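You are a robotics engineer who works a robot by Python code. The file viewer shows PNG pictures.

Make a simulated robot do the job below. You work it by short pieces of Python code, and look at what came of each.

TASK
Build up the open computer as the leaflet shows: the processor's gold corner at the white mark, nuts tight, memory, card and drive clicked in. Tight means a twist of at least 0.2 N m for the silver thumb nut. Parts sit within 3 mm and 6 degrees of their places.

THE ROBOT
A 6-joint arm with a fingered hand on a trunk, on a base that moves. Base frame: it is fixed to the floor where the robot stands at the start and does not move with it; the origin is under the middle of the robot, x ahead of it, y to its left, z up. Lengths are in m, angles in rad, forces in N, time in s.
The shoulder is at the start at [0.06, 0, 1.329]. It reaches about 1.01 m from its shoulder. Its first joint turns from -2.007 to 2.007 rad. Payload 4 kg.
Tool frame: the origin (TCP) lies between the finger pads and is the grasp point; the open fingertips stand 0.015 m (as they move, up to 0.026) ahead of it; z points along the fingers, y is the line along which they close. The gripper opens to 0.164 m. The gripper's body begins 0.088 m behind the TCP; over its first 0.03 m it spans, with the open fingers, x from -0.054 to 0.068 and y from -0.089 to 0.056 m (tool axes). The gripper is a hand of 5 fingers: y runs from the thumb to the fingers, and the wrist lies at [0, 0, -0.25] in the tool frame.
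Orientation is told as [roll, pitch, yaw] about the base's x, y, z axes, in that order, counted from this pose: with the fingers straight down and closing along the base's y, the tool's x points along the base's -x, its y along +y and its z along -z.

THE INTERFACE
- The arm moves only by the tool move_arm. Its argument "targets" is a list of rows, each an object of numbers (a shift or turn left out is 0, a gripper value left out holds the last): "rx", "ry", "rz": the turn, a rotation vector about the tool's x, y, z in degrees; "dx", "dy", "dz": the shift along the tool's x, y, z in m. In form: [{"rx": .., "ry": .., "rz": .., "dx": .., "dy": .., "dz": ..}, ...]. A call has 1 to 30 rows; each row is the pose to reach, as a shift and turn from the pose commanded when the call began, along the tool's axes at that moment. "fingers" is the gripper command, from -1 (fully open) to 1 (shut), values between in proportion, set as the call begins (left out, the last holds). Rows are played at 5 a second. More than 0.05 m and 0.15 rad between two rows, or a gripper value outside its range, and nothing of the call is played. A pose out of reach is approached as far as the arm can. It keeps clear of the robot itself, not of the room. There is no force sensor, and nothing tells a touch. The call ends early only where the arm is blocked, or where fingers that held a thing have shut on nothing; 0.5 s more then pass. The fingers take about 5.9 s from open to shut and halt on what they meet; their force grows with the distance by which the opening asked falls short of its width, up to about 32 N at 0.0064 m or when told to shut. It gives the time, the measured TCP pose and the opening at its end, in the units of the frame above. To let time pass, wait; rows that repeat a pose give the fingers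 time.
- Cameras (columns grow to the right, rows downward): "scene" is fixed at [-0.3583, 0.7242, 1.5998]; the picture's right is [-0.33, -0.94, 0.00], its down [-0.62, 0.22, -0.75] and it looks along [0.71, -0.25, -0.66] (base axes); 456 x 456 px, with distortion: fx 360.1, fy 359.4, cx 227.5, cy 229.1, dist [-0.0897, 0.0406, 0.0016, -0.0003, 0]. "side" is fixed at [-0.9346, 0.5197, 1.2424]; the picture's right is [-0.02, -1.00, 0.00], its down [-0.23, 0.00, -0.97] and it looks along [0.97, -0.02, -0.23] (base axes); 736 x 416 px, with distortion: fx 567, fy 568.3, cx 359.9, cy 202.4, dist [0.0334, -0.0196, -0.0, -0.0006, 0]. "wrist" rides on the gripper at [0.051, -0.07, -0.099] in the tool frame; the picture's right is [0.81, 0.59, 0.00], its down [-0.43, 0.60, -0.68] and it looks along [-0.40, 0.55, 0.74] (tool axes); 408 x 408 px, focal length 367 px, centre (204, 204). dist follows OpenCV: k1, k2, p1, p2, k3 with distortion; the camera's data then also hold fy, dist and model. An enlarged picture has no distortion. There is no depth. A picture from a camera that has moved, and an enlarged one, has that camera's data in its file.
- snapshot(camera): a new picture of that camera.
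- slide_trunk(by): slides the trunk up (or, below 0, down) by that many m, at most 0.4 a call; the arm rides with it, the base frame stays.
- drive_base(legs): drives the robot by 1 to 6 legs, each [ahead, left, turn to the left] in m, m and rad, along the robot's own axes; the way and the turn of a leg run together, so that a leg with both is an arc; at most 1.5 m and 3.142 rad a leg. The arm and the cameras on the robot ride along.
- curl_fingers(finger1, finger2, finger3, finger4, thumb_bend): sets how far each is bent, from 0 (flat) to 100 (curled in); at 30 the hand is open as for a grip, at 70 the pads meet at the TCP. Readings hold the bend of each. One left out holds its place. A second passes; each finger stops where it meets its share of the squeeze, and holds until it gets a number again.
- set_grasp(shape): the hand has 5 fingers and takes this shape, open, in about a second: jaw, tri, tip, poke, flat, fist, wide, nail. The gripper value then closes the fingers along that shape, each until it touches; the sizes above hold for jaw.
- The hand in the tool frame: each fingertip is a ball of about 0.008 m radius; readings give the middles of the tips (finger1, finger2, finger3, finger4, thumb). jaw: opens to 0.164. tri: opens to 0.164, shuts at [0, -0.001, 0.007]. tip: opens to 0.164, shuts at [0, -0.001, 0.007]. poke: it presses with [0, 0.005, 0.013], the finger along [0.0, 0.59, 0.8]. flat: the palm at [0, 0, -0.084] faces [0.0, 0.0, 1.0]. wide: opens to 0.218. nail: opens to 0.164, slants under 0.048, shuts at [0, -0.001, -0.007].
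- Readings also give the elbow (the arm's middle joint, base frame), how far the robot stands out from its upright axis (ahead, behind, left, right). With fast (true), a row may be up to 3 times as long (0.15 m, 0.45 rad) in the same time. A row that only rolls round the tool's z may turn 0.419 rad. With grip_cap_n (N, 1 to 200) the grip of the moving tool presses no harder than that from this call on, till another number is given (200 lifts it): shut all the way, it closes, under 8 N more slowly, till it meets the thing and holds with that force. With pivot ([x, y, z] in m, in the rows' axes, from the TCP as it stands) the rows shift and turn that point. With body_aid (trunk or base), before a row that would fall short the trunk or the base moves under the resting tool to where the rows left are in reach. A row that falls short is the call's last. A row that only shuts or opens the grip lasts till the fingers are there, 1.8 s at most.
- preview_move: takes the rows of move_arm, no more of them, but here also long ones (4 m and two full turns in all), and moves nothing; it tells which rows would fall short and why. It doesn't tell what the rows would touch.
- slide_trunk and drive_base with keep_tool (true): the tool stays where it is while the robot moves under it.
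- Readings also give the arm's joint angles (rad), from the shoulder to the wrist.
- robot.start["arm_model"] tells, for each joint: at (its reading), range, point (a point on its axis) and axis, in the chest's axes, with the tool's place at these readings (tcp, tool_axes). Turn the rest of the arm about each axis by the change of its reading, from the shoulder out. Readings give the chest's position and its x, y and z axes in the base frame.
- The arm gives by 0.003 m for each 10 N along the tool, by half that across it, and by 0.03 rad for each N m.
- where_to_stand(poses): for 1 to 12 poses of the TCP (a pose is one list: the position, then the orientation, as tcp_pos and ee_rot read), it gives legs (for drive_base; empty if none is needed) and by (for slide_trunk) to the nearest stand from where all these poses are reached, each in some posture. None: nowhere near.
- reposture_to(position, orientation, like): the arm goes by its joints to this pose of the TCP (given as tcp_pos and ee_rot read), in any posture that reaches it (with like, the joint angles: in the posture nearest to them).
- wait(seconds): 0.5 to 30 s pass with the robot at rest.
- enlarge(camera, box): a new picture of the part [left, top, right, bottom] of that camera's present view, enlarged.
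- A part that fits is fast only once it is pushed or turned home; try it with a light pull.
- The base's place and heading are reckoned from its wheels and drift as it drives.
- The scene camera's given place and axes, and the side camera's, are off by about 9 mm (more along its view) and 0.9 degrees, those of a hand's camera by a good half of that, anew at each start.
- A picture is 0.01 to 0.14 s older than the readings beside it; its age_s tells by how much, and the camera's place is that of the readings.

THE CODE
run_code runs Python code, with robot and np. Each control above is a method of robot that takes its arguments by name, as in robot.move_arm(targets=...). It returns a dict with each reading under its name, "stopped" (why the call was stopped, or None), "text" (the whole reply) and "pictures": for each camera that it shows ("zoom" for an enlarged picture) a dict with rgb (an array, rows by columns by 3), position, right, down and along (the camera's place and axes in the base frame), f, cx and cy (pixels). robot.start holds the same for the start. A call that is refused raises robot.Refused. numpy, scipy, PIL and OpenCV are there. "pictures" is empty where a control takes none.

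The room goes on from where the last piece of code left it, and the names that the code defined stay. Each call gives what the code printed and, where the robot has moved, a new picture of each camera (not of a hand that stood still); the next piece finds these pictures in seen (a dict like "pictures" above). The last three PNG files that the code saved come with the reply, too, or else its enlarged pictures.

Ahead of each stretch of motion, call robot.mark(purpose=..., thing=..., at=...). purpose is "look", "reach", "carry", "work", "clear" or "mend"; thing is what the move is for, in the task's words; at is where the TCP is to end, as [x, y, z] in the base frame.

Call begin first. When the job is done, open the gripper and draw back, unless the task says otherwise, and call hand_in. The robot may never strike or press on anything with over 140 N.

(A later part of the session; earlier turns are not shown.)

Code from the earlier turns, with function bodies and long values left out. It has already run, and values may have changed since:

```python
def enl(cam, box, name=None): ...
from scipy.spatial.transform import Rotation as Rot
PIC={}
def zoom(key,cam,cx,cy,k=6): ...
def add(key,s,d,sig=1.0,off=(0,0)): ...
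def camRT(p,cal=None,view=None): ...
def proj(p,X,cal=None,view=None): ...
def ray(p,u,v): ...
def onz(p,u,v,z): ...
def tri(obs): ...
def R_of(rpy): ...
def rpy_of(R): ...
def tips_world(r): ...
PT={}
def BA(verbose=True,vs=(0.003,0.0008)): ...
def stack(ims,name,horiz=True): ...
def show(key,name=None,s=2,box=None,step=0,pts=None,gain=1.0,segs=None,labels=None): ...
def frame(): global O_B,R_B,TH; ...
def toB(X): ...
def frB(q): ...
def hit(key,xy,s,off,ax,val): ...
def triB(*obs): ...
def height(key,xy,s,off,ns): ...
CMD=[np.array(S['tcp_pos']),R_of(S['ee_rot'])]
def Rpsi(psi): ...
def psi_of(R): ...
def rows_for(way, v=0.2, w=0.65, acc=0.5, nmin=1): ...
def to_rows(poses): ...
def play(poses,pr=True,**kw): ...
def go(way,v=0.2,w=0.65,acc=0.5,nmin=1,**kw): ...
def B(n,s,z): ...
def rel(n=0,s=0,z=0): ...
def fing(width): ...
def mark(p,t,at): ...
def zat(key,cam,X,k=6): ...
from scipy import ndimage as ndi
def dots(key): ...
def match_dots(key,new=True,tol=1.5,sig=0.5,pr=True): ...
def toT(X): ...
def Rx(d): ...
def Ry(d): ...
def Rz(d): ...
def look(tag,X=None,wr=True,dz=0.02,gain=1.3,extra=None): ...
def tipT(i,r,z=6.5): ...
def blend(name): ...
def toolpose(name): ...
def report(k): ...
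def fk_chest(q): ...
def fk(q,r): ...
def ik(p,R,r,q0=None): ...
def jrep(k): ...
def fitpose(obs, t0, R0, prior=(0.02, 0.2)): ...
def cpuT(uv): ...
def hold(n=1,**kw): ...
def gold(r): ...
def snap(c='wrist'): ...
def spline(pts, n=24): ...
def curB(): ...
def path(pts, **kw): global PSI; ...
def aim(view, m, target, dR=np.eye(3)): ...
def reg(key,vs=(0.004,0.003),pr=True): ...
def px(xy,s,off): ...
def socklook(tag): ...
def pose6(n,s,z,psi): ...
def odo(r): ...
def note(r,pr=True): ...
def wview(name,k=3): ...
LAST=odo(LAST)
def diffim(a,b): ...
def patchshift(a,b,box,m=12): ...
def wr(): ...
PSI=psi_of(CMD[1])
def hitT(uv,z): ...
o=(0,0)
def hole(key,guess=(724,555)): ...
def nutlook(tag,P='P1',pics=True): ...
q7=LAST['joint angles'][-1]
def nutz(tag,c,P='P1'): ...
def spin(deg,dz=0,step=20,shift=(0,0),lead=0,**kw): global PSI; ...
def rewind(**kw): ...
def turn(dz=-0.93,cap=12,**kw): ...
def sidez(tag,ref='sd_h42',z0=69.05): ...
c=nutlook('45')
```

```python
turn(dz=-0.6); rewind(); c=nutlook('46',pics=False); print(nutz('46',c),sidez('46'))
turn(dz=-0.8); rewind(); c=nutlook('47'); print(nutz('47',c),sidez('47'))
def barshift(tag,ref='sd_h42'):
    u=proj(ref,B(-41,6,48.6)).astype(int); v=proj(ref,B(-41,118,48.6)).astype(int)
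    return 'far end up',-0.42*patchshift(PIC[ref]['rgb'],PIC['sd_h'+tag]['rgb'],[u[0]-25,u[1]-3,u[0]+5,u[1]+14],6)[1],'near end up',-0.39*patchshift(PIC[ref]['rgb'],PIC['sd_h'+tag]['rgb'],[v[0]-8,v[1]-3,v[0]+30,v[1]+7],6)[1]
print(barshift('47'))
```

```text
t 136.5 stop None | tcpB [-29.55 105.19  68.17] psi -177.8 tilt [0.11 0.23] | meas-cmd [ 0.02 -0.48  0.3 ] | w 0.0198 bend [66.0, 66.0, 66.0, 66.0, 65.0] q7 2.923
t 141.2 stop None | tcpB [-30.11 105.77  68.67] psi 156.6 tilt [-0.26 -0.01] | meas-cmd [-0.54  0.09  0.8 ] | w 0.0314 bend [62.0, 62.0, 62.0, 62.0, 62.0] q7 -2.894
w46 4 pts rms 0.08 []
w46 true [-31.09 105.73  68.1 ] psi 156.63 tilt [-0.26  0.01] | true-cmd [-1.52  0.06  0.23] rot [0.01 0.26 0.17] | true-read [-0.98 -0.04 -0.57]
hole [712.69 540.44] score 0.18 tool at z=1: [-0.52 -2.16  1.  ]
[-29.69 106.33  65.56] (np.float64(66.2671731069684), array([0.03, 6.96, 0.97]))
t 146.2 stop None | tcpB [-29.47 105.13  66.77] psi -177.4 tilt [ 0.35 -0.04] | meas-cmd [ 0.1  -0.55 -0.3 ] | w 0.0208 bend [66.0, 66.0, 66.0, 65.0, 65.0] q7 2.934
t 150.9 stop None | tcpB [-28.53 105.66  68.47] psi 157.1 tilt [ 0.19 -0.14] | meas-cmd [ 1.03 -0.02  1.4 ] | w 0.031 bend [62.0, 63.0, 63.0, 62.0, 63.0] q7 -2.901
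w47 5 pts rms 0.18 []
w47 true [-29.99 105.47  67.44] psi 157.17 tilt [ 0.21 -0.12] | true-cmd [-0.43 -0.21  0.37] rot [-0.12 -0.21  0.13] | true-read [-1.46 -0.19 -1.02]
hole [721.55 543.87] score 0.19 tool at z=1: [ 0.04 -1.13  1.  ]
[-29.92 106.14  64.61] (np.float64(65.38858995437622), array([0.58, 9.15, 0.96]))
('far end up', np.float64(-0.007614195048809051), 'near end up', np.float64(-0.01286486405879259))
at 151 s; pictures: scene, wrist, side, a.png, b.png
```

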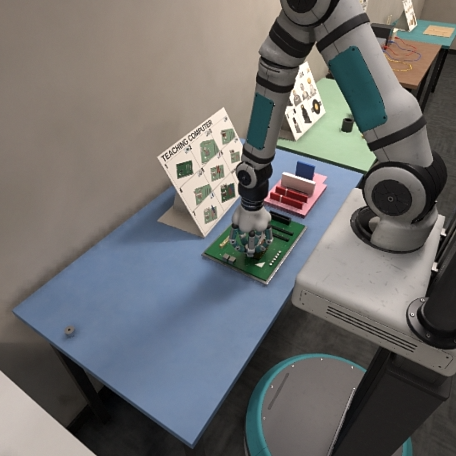

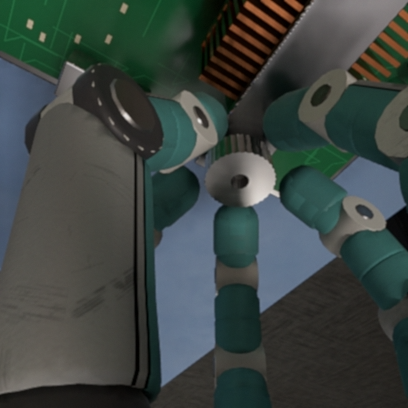

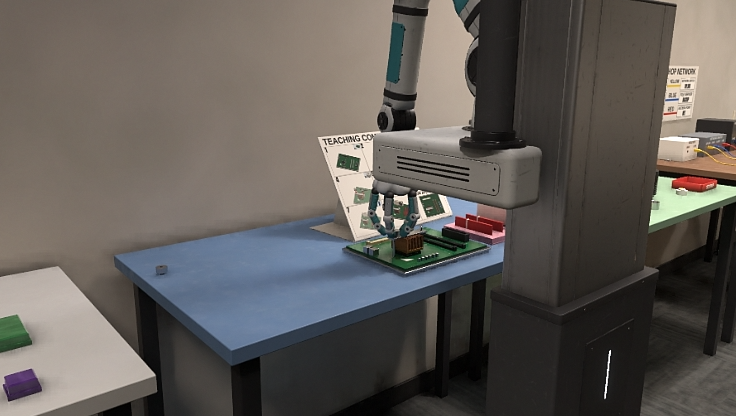

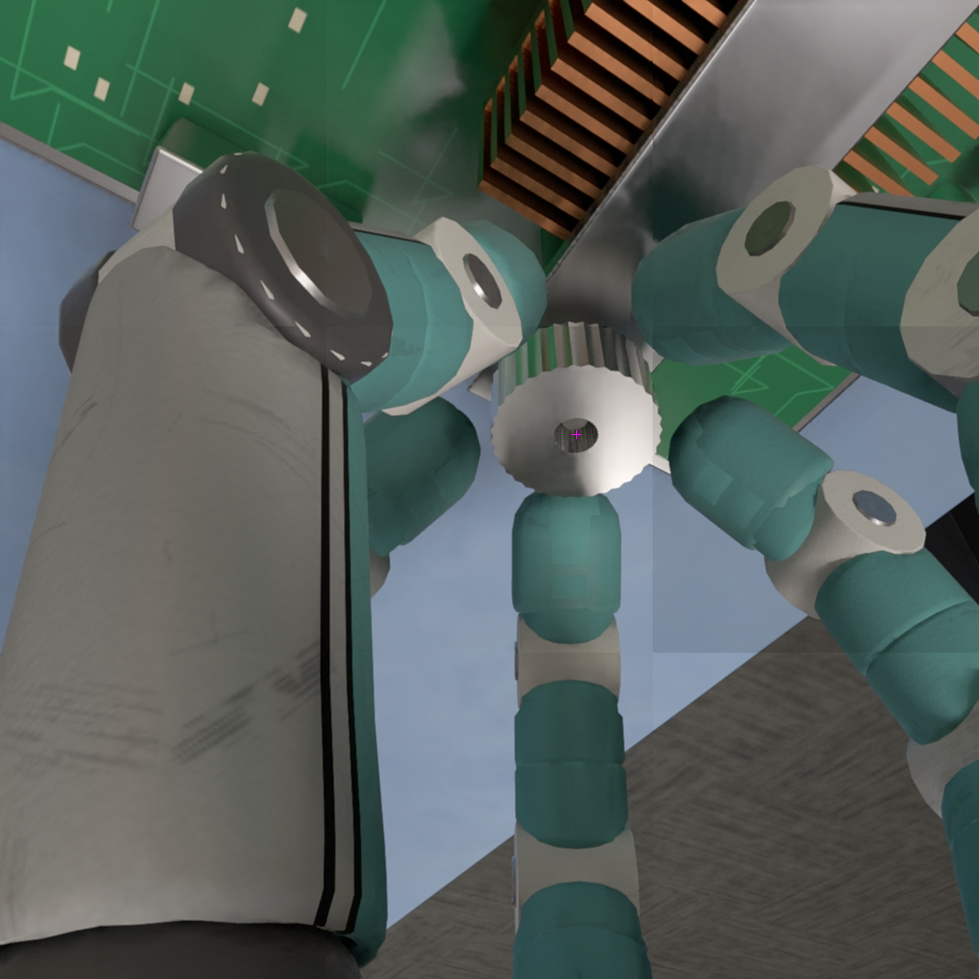

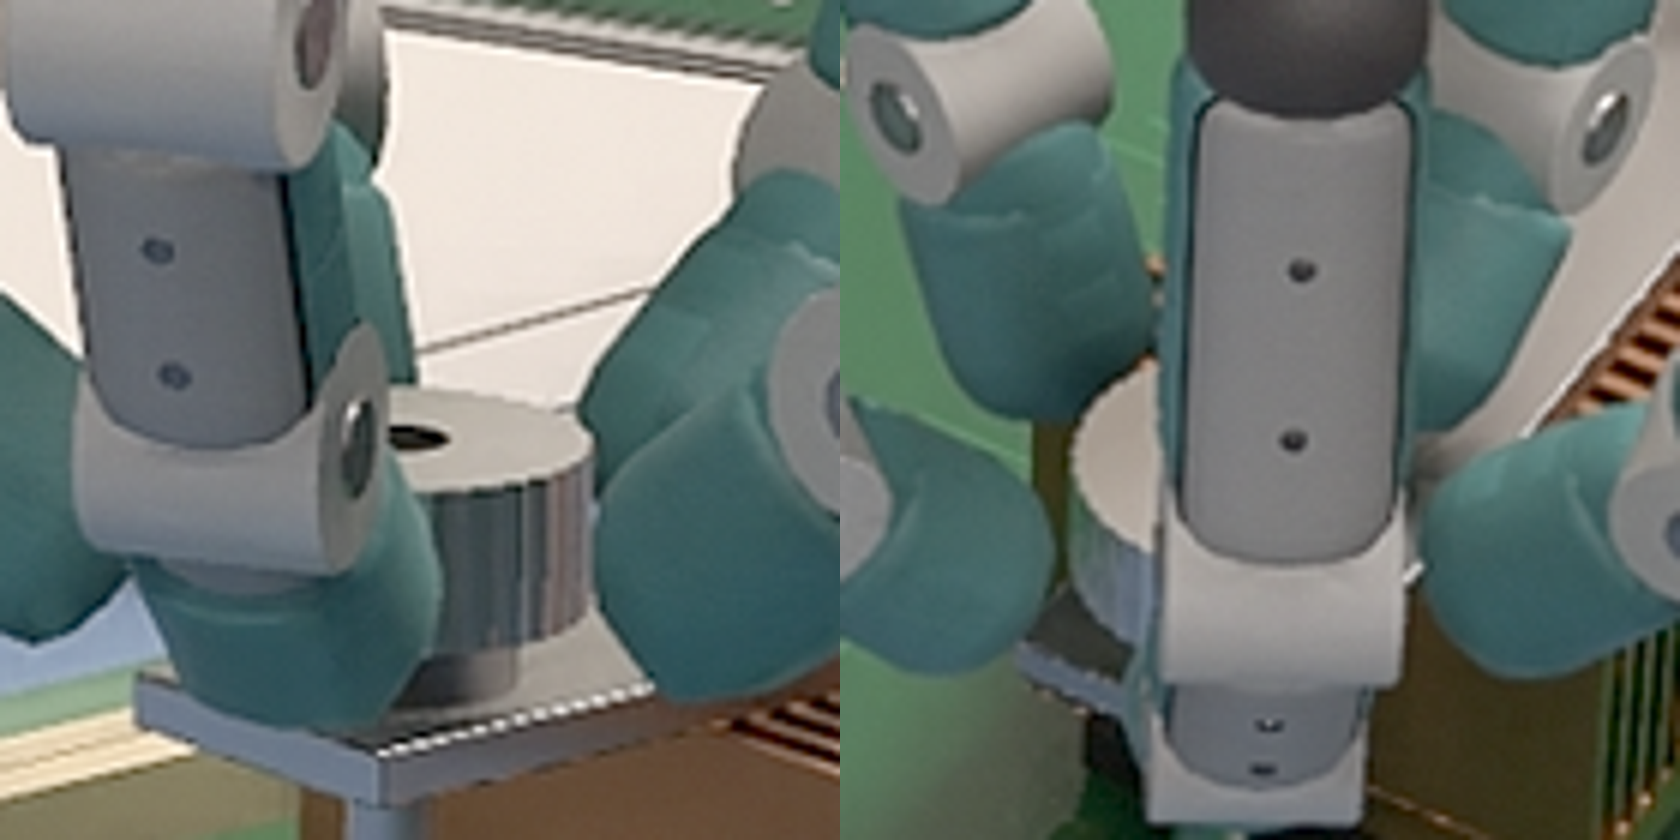

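```python
def f3x(key):
    a=PIC[key]['rgb'][700:730].astype(float).mean(0); g=ndi.gaussian_filter1d(a,1.5,axis=0,order=1); m=np.linalg.norm(g,axis=1)
    w=[(m[x]+m[x+d],x+d/2) for x in range(590,700) for d in range(132,144)]; return max(w)[1]
def lag(): return np.degrees(Rot.from_matrix(CMD[1].T@R_of(LAST['ee_rot'])).as_rotvec()[2])
r=spin(92,-0.2,step=18,lead=1,fingers=1,grip_cap_n=12); c=nutlook('48'); print(barshift('48'),f3x('w48'),f3x('w43'),lag())
show('w48','a.png',2,[450,300,1000,800],gain=1.3)
```

```text
t 153.8 stop None | tcpB [-28.97 105.75  66.87] psi 64.9 tilt [-0.07 -0.28] | meas-cmd [ 0.6   0.08 -0.  ] | w 0.017 bend [66.0, 66.0, 65.0, 65.0, 66.0] q7 -1.262
hole [725.28 549.08] score 0.12 tool at z=1: [-0.02 -0.22  1.  ]
('far end up', np.float64(-0.002825237028300762), 'near end up', np.float64(-0.07113688454031944)) 710.5 715.5 0.14059363156866328
at 154 s; pictures: scene, wrist, side, b.png, a.png
```

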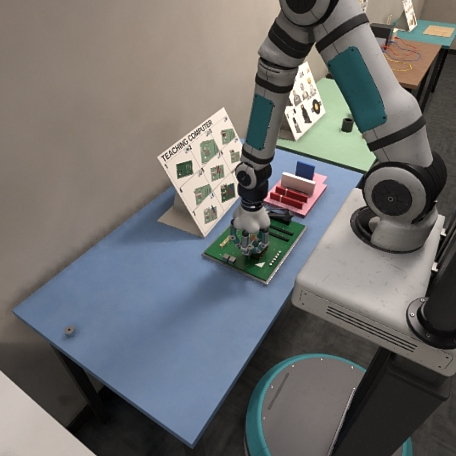

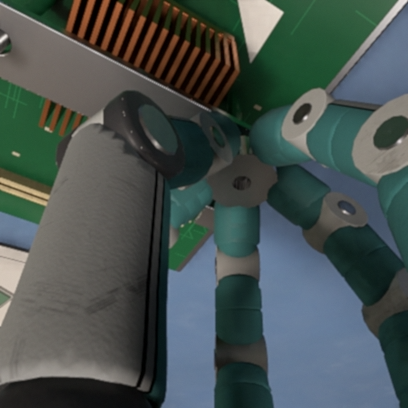

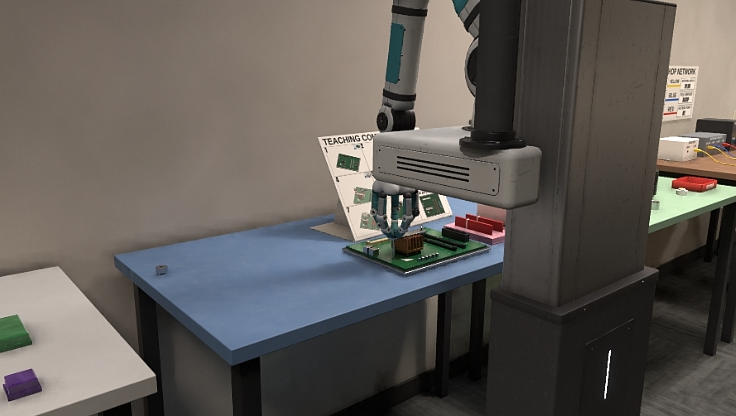

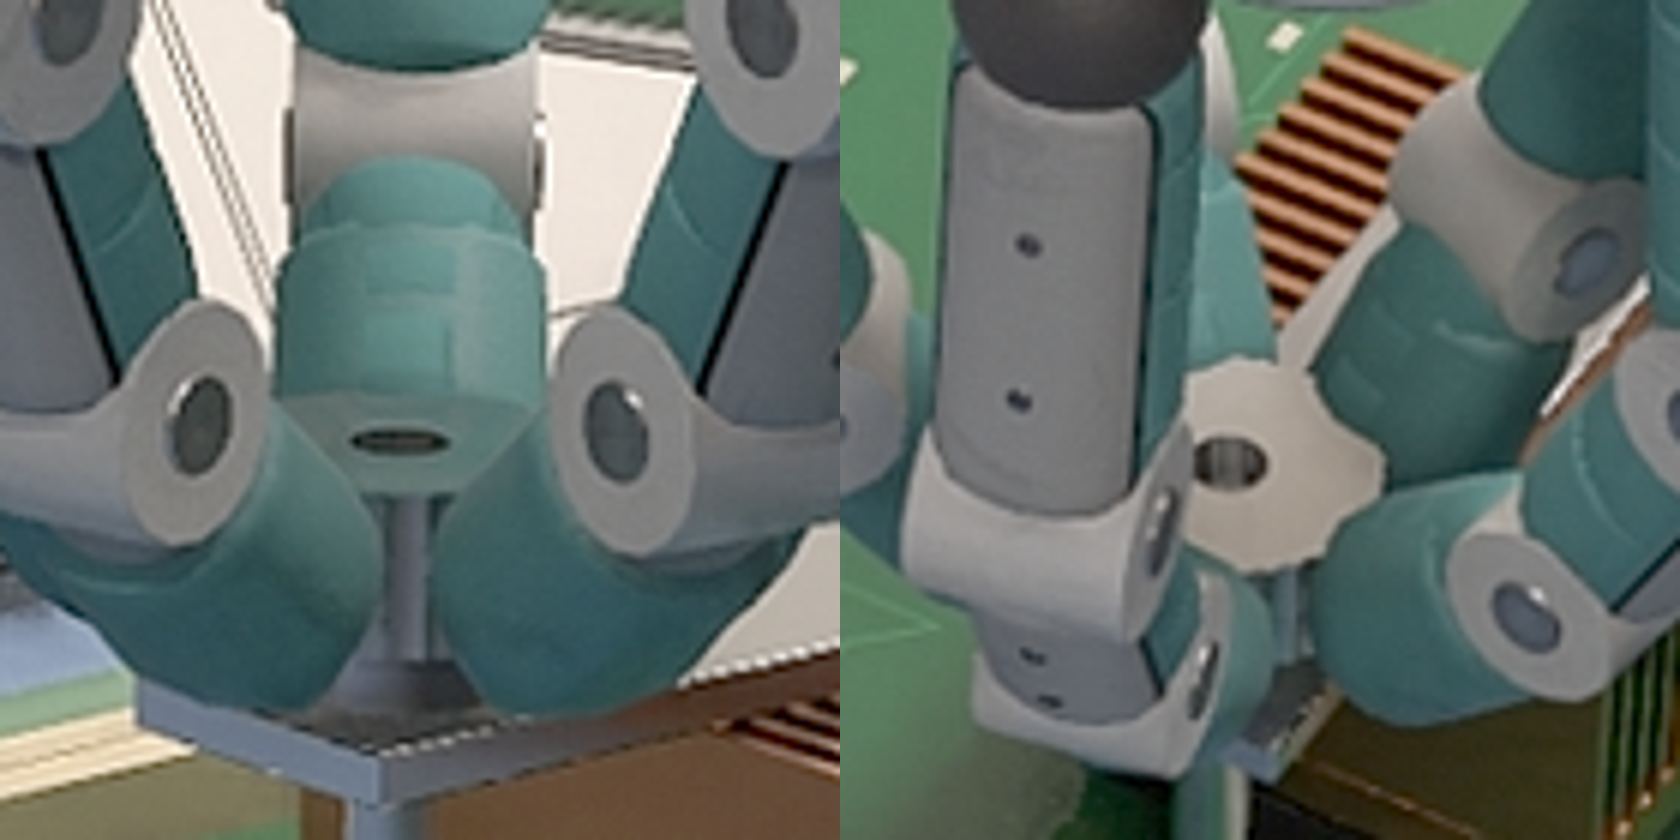

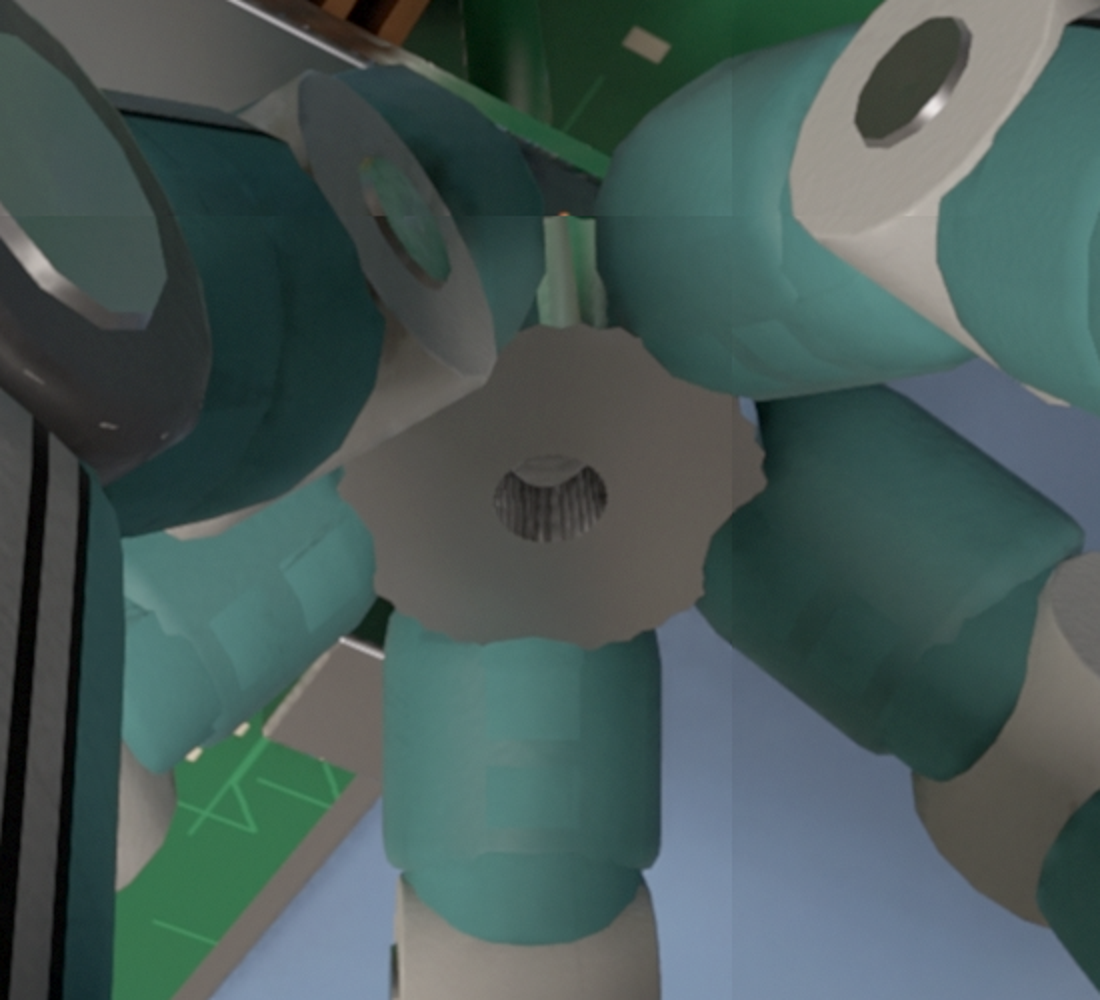

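```python
import inspect
print(toB(CMD[0])*1000, psi_of(CMD[1]), PSI)
print({k:v for k,v in LAST.items() if k not in ('pictures','text')})
```

```text
[-29.57 105.67  66.87] 65.04273012765026 65.04273012765015
{'stopped': None, 'clock': 153.8, 'tcp_pos': array([0.34, 0.42, 0.88]), 'ee_rot': array([-0.  , -0.  ,  0.23]), 'grip_width': 0.017, 'shape': 'jaw', 'bend': [66.0, 66.0, 65.0, 65.0, 66.0], 'fingertips': [[0.0162, -0.0042, 0.0062], [0.0105, 0.0132, 0.0063], [-0.0119, 0.0145, 0.0064], [-0.0171, -0.0048, 0.0076], [-0.0004, -0.0154, 0.0071]], 'joint angles': [0.148, 0.569, 0.0, 2.393, -0.026, 0.178, -1.262], 'elbow': [0.2361, 0.3668, 1.5259], "joints allow a turn about the tool's z of": [4.363, -1.745], 'trunk travel left (down, up)': [-0.777, 0.213], 'robot x, y, heading': [-0.0008, 0.2168, 0.669], 'stands out': [0.449, 0.33, 0.308, 0.308], 'chest position': array([-0.  ,  0.22,  1.25]), 'chest axes': array([[ 0.79,  0.62, -0.  ],
       [-0.62,  0.79, -0.  ],
       [ 0.  ,  0.  ,  1.  ]]), 'odo': True}
at 154 s; pictures: none, as the robot has not moved
```

```python
np.set_printoptions(precision=3,suppress=True)
spin(144,dz=-0.4,step=15)
print('lag',lag(),LAST['fingertips'],LAST['joint angles'])
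c=nutlook('49'); print('nutz',nutz('49',c),'sidez',sidez('49'),barshift('49'),'f3x',f3x('w49'))
```

```text
t 156.4 stop None | tcpB [-28.783 106.624  66.069] psi -79.0 tilt [0.112 0.022] | meas-cmd [ 0.786  0.952 -0.401] | w 0.017 bend [65.0, 66.0, 65.0, 65.0, 66.0] q7 1.213
lag 0.06744881080964499 [[0.0171, -0.0051, 0.0075], [0.0105, 0.0132, 0.0063], [-0.0103, 0.0143, 0.0076], [-0.0169, -0.0054, 0.0067], [-0.0004, -0.0154, 0.0071]] [0.152, 0.571, 0.0, 2.393, 0.009, 0.175, 1.213]
w49 4 pts rms 0.15 []
w49 true [-29.629 106.131  66.499] psi -78.92 tilt [ 0.078 -0.025] | true-cmd [-0.06   0.458  0.029] rot [-0.025 -0.078  0.036] | true-read [-0.846 -0.494  0.43 ]
hole [727.176 546.597] score 0.18 tool at z=1: [ 0.354 -0.409  1.   ]
nutz [-29.533 105.982  64.724] sidez (np.float64(64.69809343814849), array([-0.307, 10.88 ,  0.77 ])) ('far end up', np.float64(1.270548526905477), 'near end up', np.float64(-0.7240305890142917)) f3x 711.5
at 156 s; pictures: scene, wrist, side, a.png, b.png
```

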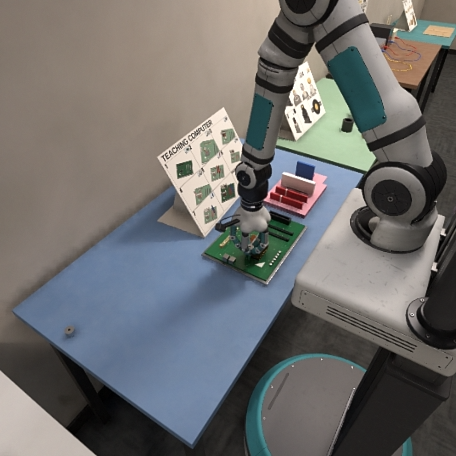

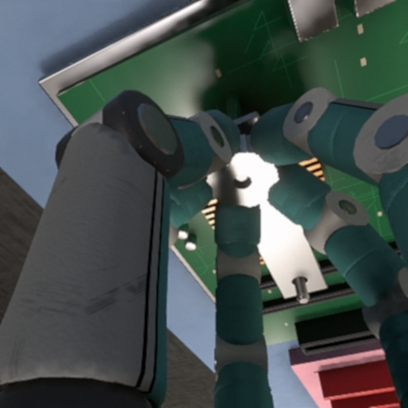

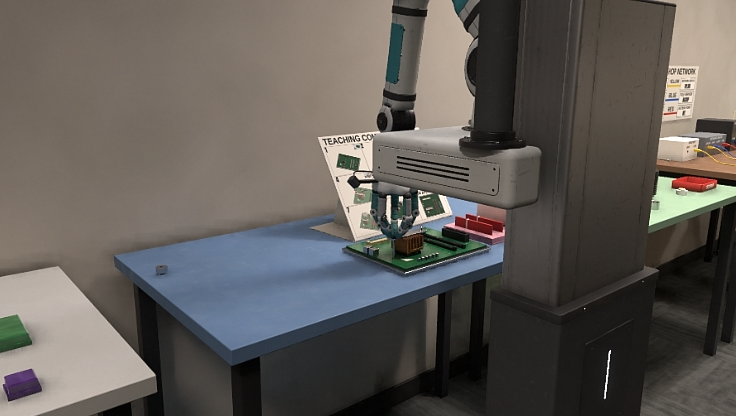

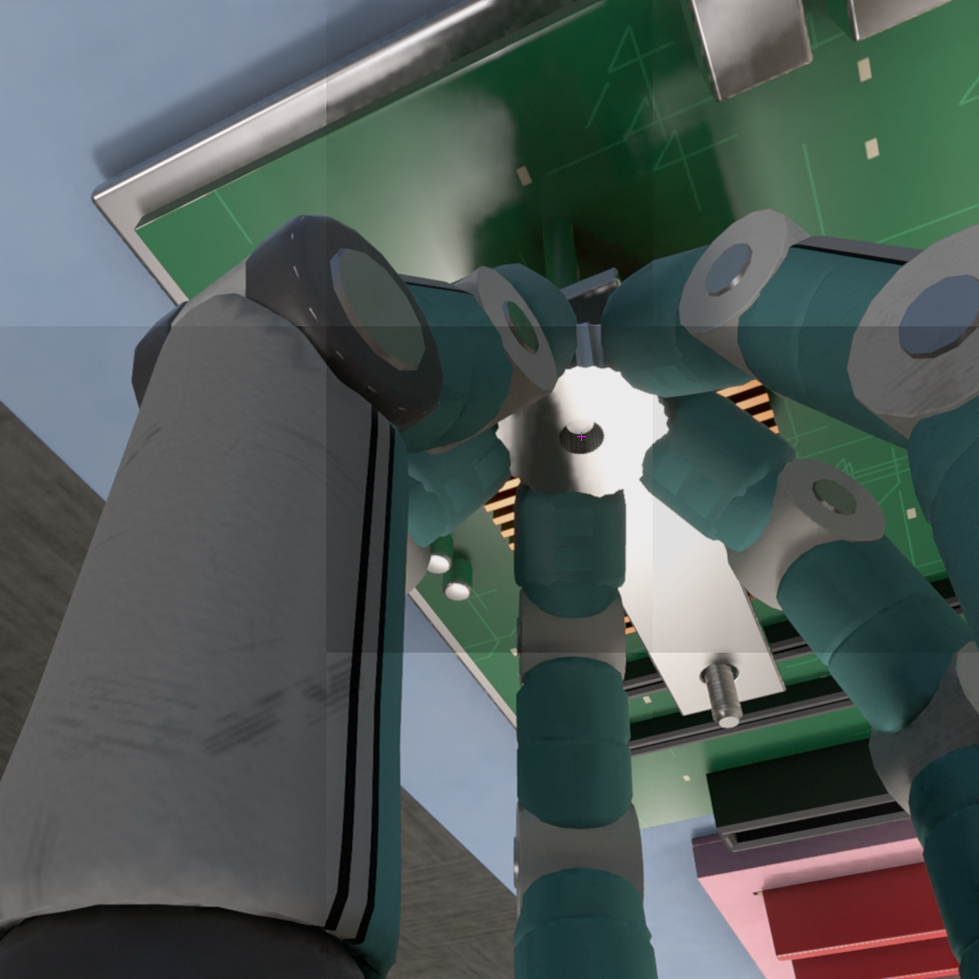

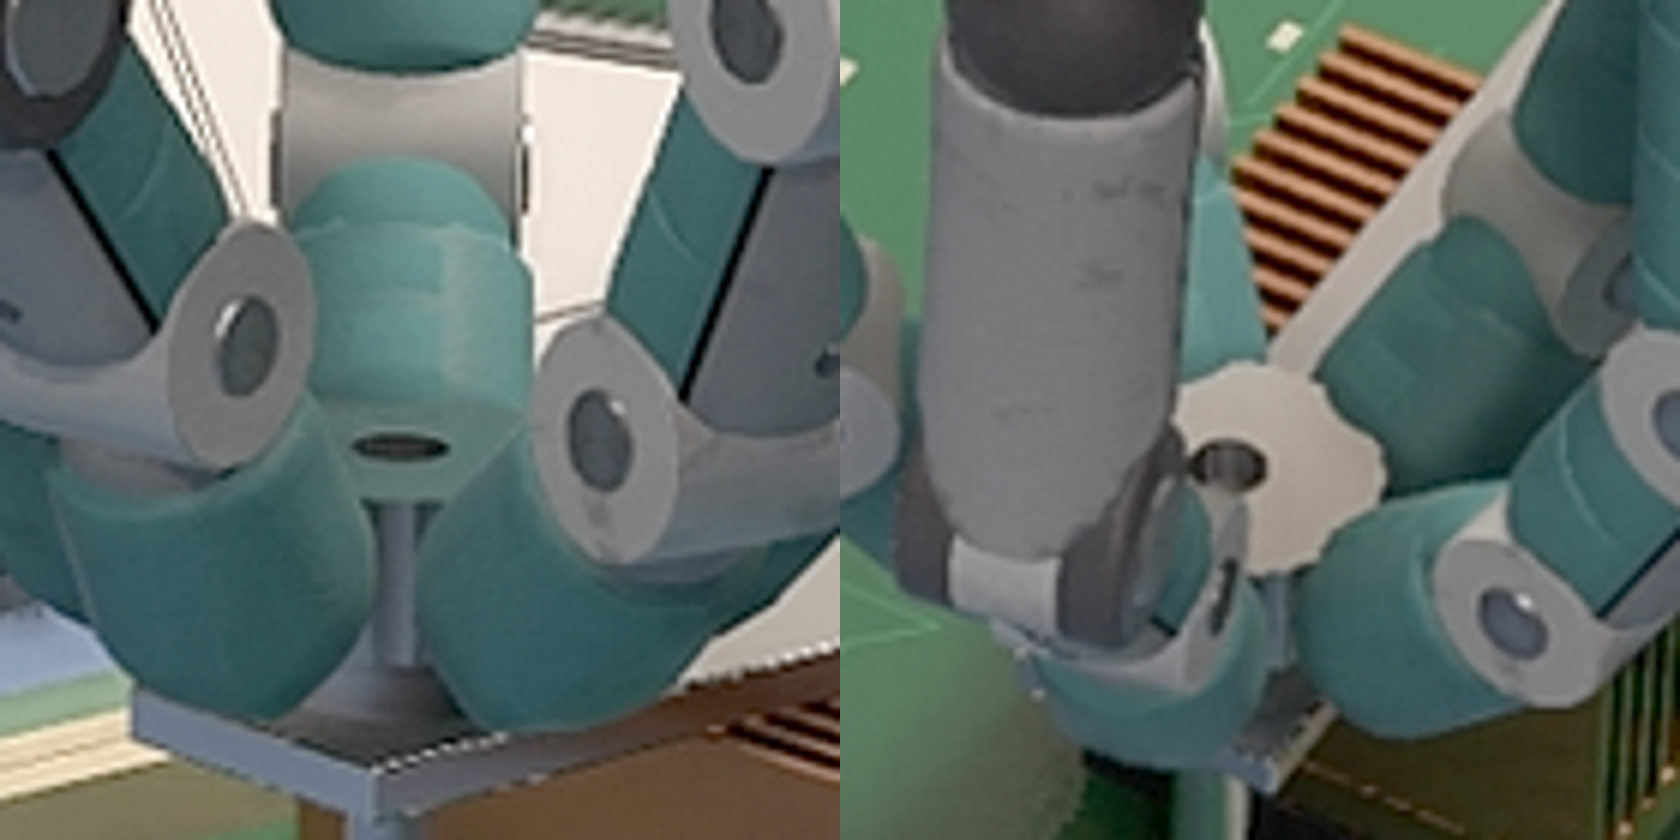

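```python
print([k for k in PIC if k.startswith('sd_h4')])
for t in ['46','47','48','49']:
    if 'sd_h'+t in PIC: print(t,barshift(t),sidez(t)[0])
stack([show('sd_h48',None,3,[300,150,600,390],gain=1.5),show('sd_h49',None,3,[300,150,600,390],gain=1.5)],'a.png')
```

```text
['sd_h40', 'sd_h41', 'sd_h42', 'sd_h43', 'sd_h44', 'sd_h45', 'sd_h46', 'sd_h47', 'sd_h48', 'sd_h49']
46 ('far end up', np.float64(-0.007073702663183212), 'near end up', np.float64(-0.010570463966578245)) 66.2671731069684
47 ('far end up', np.float64(-0.007614195048809051), 'near end up', np.float64(-0.01286486405879259)) 65.38858995437622
48 ('far end up', np.float64(-0.002825237028300762), 'near end up', np.float64(-0.07113688454031944)) 65.12451376914977
49 ('far end up', np.float64(1.270548526905477), 'near end up', np.float64(-0.7240305890142917)) 64.69809343814849
at 156 s; pictures: a.png
```

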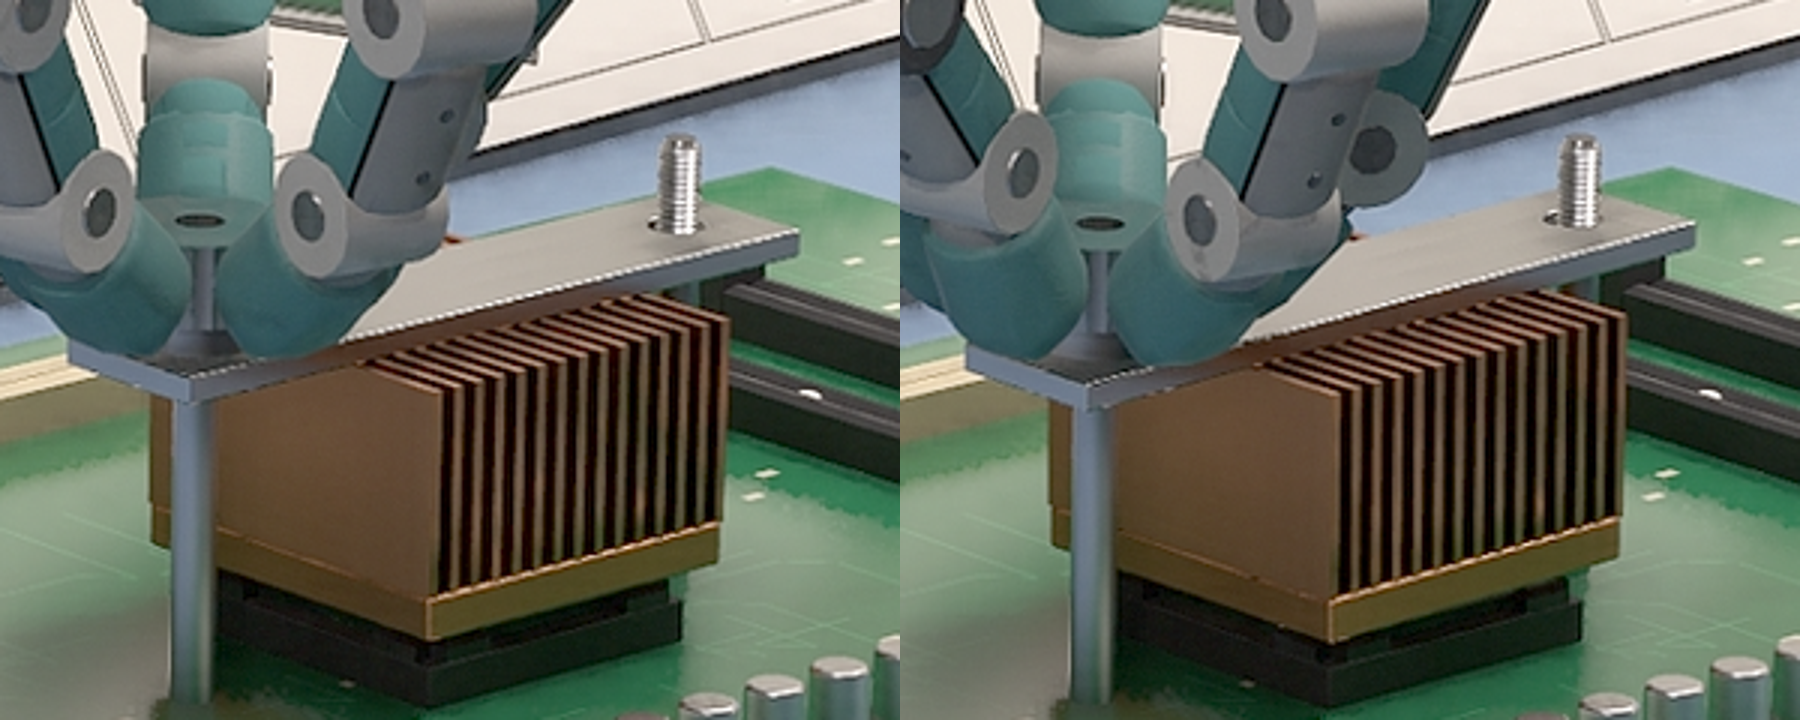

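```python
mark('mend','thumb nut',CMD[0])
spin(-130,dz=0.36,step=20)
print('lag',lag())
c=nutlook('50',pics=False); print('nutz',nutz('50',c),'sidez',sidez('50'),barshift('50'))
# measure nut 2 again with the fixed cameras
X=B(240.3,555.5,0.1)
zat('sc_n2','scene',X); zat('sd_n2','side',X)
stack([show('sc_n2',None,6,[160,160,300,300],gain=1.3,pts=proj('sc_n2',np.array([X]))),show('sd_n2',None,6,[300,140,440,280],gain=1.3,pts=proj('sd_n2',np.array([X])))],'a.png')
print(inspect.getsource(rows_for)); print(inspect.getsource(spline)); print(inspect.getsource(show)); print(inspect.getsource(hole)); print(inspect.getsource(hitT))
```

```text
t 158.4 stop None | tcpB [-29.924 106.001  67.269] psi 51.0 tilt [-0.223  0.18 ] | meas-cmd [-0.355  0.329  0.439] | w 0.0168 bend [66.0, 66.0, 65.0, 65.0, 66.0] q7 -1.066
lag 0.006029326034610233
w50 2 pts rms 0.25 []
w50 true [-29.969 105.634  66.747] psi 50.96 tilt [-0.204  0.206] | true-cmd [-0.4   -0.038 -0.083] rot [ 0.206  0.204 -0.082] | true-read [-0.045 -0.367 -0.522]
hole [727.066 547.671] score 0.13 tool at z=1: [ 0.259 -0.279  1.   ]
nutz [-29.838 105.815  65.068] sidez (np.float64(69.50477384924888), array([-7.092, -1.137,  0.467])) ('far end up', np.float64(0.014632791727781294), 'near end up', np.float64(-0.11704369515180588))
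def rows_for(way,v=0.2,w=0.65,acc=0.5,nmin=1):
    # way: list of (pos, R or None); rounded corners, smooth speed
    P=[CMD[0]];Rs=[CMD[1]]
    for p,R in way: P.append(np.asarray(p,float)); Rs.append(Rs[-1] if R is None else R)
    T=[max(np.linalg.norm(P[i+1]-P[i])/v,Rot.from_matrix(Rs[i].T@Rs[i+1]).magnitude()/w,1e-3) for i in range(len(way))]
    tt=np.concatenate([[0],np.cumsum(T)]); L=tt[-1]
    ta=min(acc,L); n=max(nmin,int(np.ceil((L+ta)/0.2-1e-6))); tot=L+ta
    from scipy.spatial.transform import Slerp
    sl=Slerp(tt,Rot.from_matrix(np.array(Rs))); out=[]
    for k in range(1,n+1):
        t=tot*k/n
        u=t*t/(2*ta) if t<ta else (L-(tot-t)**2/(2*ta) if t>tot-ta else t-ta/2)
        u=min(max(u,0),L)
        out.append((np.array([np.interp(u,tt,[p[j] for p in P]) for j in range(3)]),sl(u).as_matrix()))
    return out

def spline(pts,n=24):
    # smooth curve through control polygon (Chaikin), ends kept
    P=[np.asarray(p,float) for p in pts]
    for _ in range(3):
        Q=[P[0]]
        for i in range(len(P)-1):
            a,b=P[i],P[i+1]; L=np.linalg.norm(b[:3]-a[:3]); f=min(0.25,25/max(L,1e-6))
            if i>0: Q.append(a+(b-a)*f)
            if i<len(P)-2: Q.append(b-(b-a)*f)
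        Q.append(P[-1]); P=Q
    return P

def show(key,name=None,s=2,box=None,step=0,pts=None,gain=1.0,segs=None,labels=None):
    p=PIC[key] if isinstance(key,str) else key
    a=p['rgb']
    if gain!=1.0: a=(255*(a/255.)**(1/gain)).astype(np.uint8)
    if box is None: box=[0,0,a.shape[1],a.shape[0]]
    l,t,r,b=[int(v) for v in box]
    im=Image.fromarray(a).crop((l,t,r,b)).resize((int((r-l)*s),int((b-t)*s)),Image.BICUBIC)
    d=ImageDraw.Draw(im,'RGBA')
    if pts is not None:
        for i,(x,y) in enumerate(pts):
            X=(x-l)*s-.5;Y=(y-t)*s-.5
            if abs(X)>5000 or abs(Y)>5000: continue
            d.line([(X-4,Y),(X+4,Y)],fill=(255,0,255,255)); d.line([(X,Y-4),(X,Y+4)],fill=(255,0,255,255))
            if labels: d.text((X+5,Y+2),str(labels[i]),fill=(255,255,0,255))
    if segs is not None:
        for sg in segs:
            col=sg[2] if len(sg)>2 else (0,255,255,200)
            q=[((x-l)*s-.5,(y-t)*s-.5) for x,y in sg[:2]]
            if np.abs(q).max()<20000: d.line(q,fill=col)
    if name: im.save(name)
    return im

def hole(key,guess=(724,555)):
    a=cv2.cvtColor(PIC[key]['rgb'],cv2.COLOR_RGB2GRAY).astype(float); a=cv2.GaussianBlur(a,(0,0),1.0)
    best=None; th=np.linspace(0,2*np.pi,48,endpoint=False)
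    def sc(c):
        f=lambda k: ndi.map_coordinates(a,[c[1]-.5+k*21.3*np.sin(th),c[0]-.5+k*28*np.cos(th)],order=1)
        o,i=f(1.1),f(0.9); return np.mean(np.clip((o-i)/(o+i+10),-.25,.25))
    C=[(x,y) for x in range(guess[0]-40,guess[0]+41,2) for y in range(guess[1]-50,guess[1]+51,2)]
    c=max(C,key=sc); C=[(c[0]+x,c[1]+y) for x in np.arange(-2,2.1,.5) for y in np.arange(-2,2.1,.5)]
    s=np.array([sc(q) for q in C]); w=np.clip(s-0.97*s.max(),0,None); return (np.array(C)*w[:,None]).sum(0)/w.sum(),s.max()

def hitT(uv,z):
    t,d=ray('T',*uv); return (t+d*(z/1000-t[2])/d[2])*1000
at 158 s; pictures: scene, wrist, side, a.png
```

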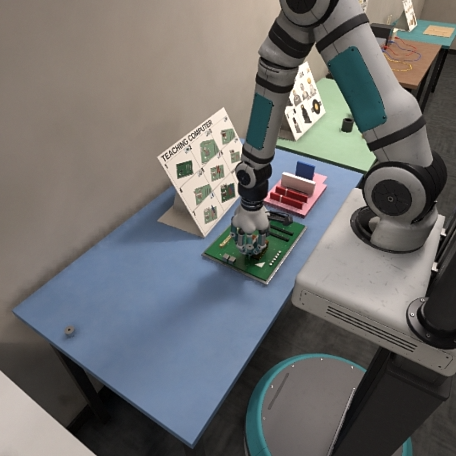

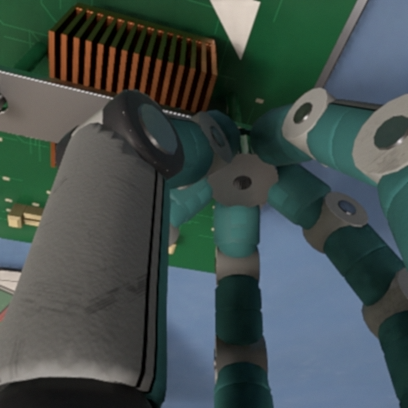

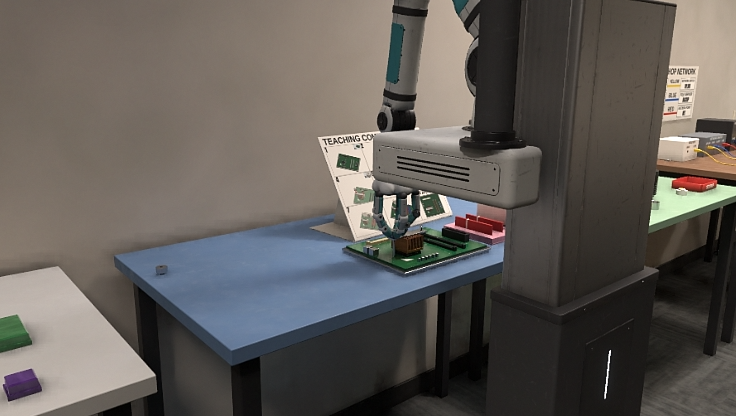

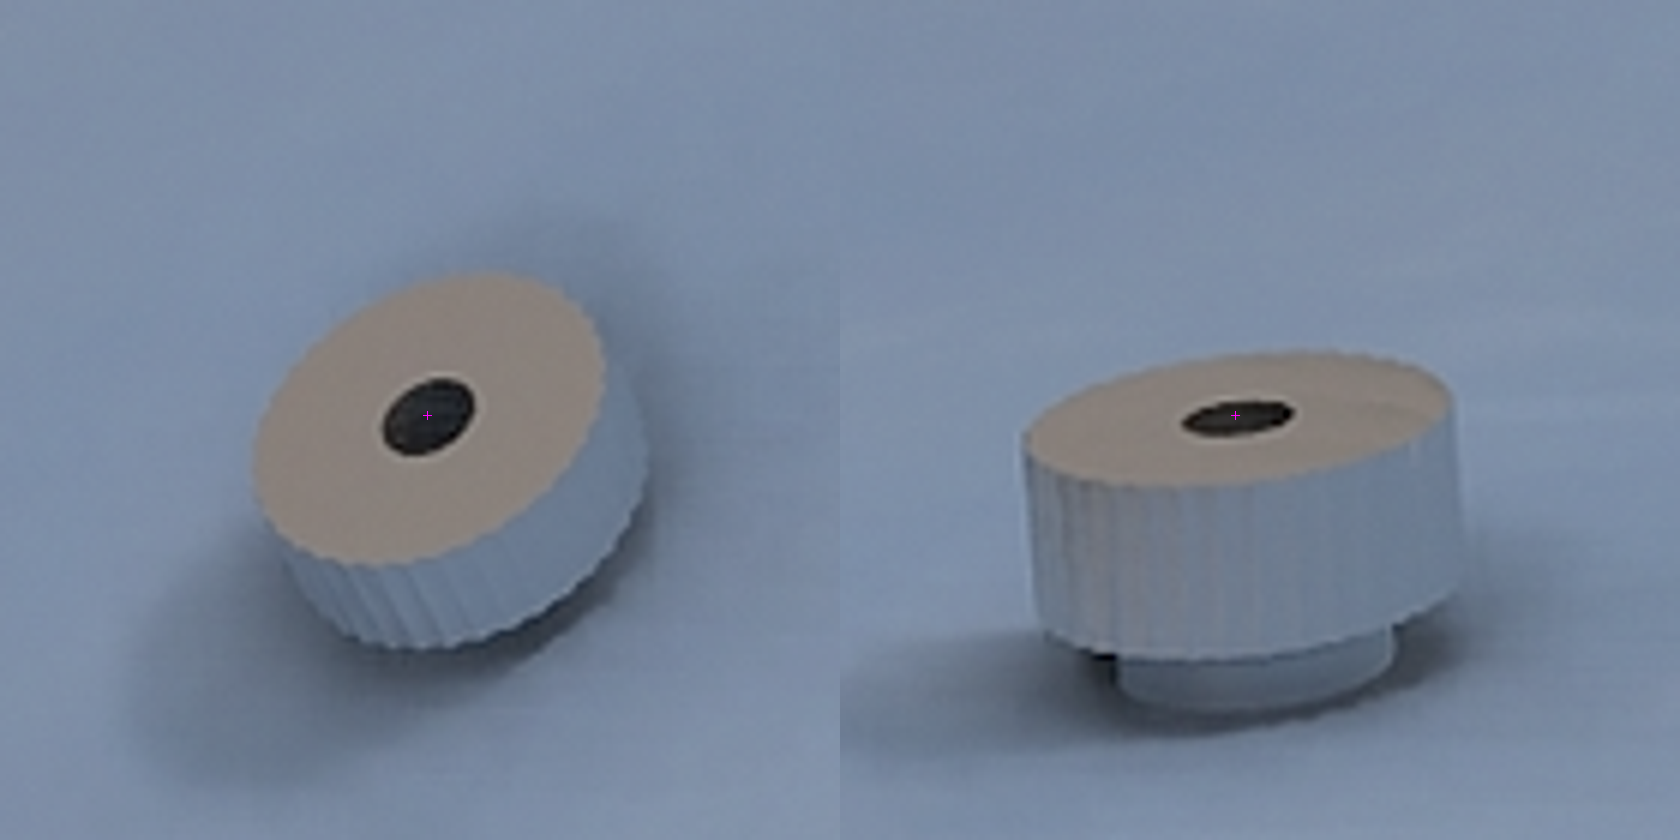

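```python
print(triB(('sc_n2',(428.5,417),6,(160,160)),('sd_n2',(1238-840,418),6,(300,140))))
pv=robot.preview_move(targets=to_rows([(B(-30,106,110),Rpsi(51)),(B(240,555,70),Rpsi(70)),(B(240.3,555.5,1.8),Rpsi(70))]))
print(pv['text'])
if 'short' not in pv['text'] or 'No row' in pv['text'] or 'no row' in pv['text']:
    mark('clear','thumb nut',B(-30,106,100))
    hold(1,fingers=fing(0.042))
    mark('reach','thumb nut',B(240.3,555.5,1.8))
    path([(-29.6,105.7,115,51),(240.3,555.5,85,68),(240.3,555.5,22,68)],v=0.22,acc=0.6)
    look('51',B(240.3,555.5,10),extra=np.array([B(240.3,555.5,0.1)]))
```

```text
[240.31  555.458  -0.064]
every row is in reach
fingertips at the last pose, as now bent (base frame): [[0.25, 0.931, 0.812], [0.25, 0.951, 0.812], [0.27, 0.958, 0.812], [0.281, 0.941, 0.812], [0.269, 0.926, 0.812]]
t 159.8 stop None | tcpB [-29.721 106.094  67.369] psi 50.7 tilt [-0.125  0.028] | meas-cmd [-0.152  0.422  0.539] | w 0.042 bend [60.0, 60.0, 60.0, 60.0, 60.0] q7 -1.061
t 163.6 stop None | tcpB [241.886 555.617  21.269] psi 67.7 tilt [-0.056 -0.287] | meas-cmd [ 1.586  0.117 -0.731] | w 0.0423 bend [60.0, 60.0, 60.0, 60.0, 60.0] q7 -0.595
at 164 s; pictures: scene, wrist, side, a.png, b.png, c.png
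```

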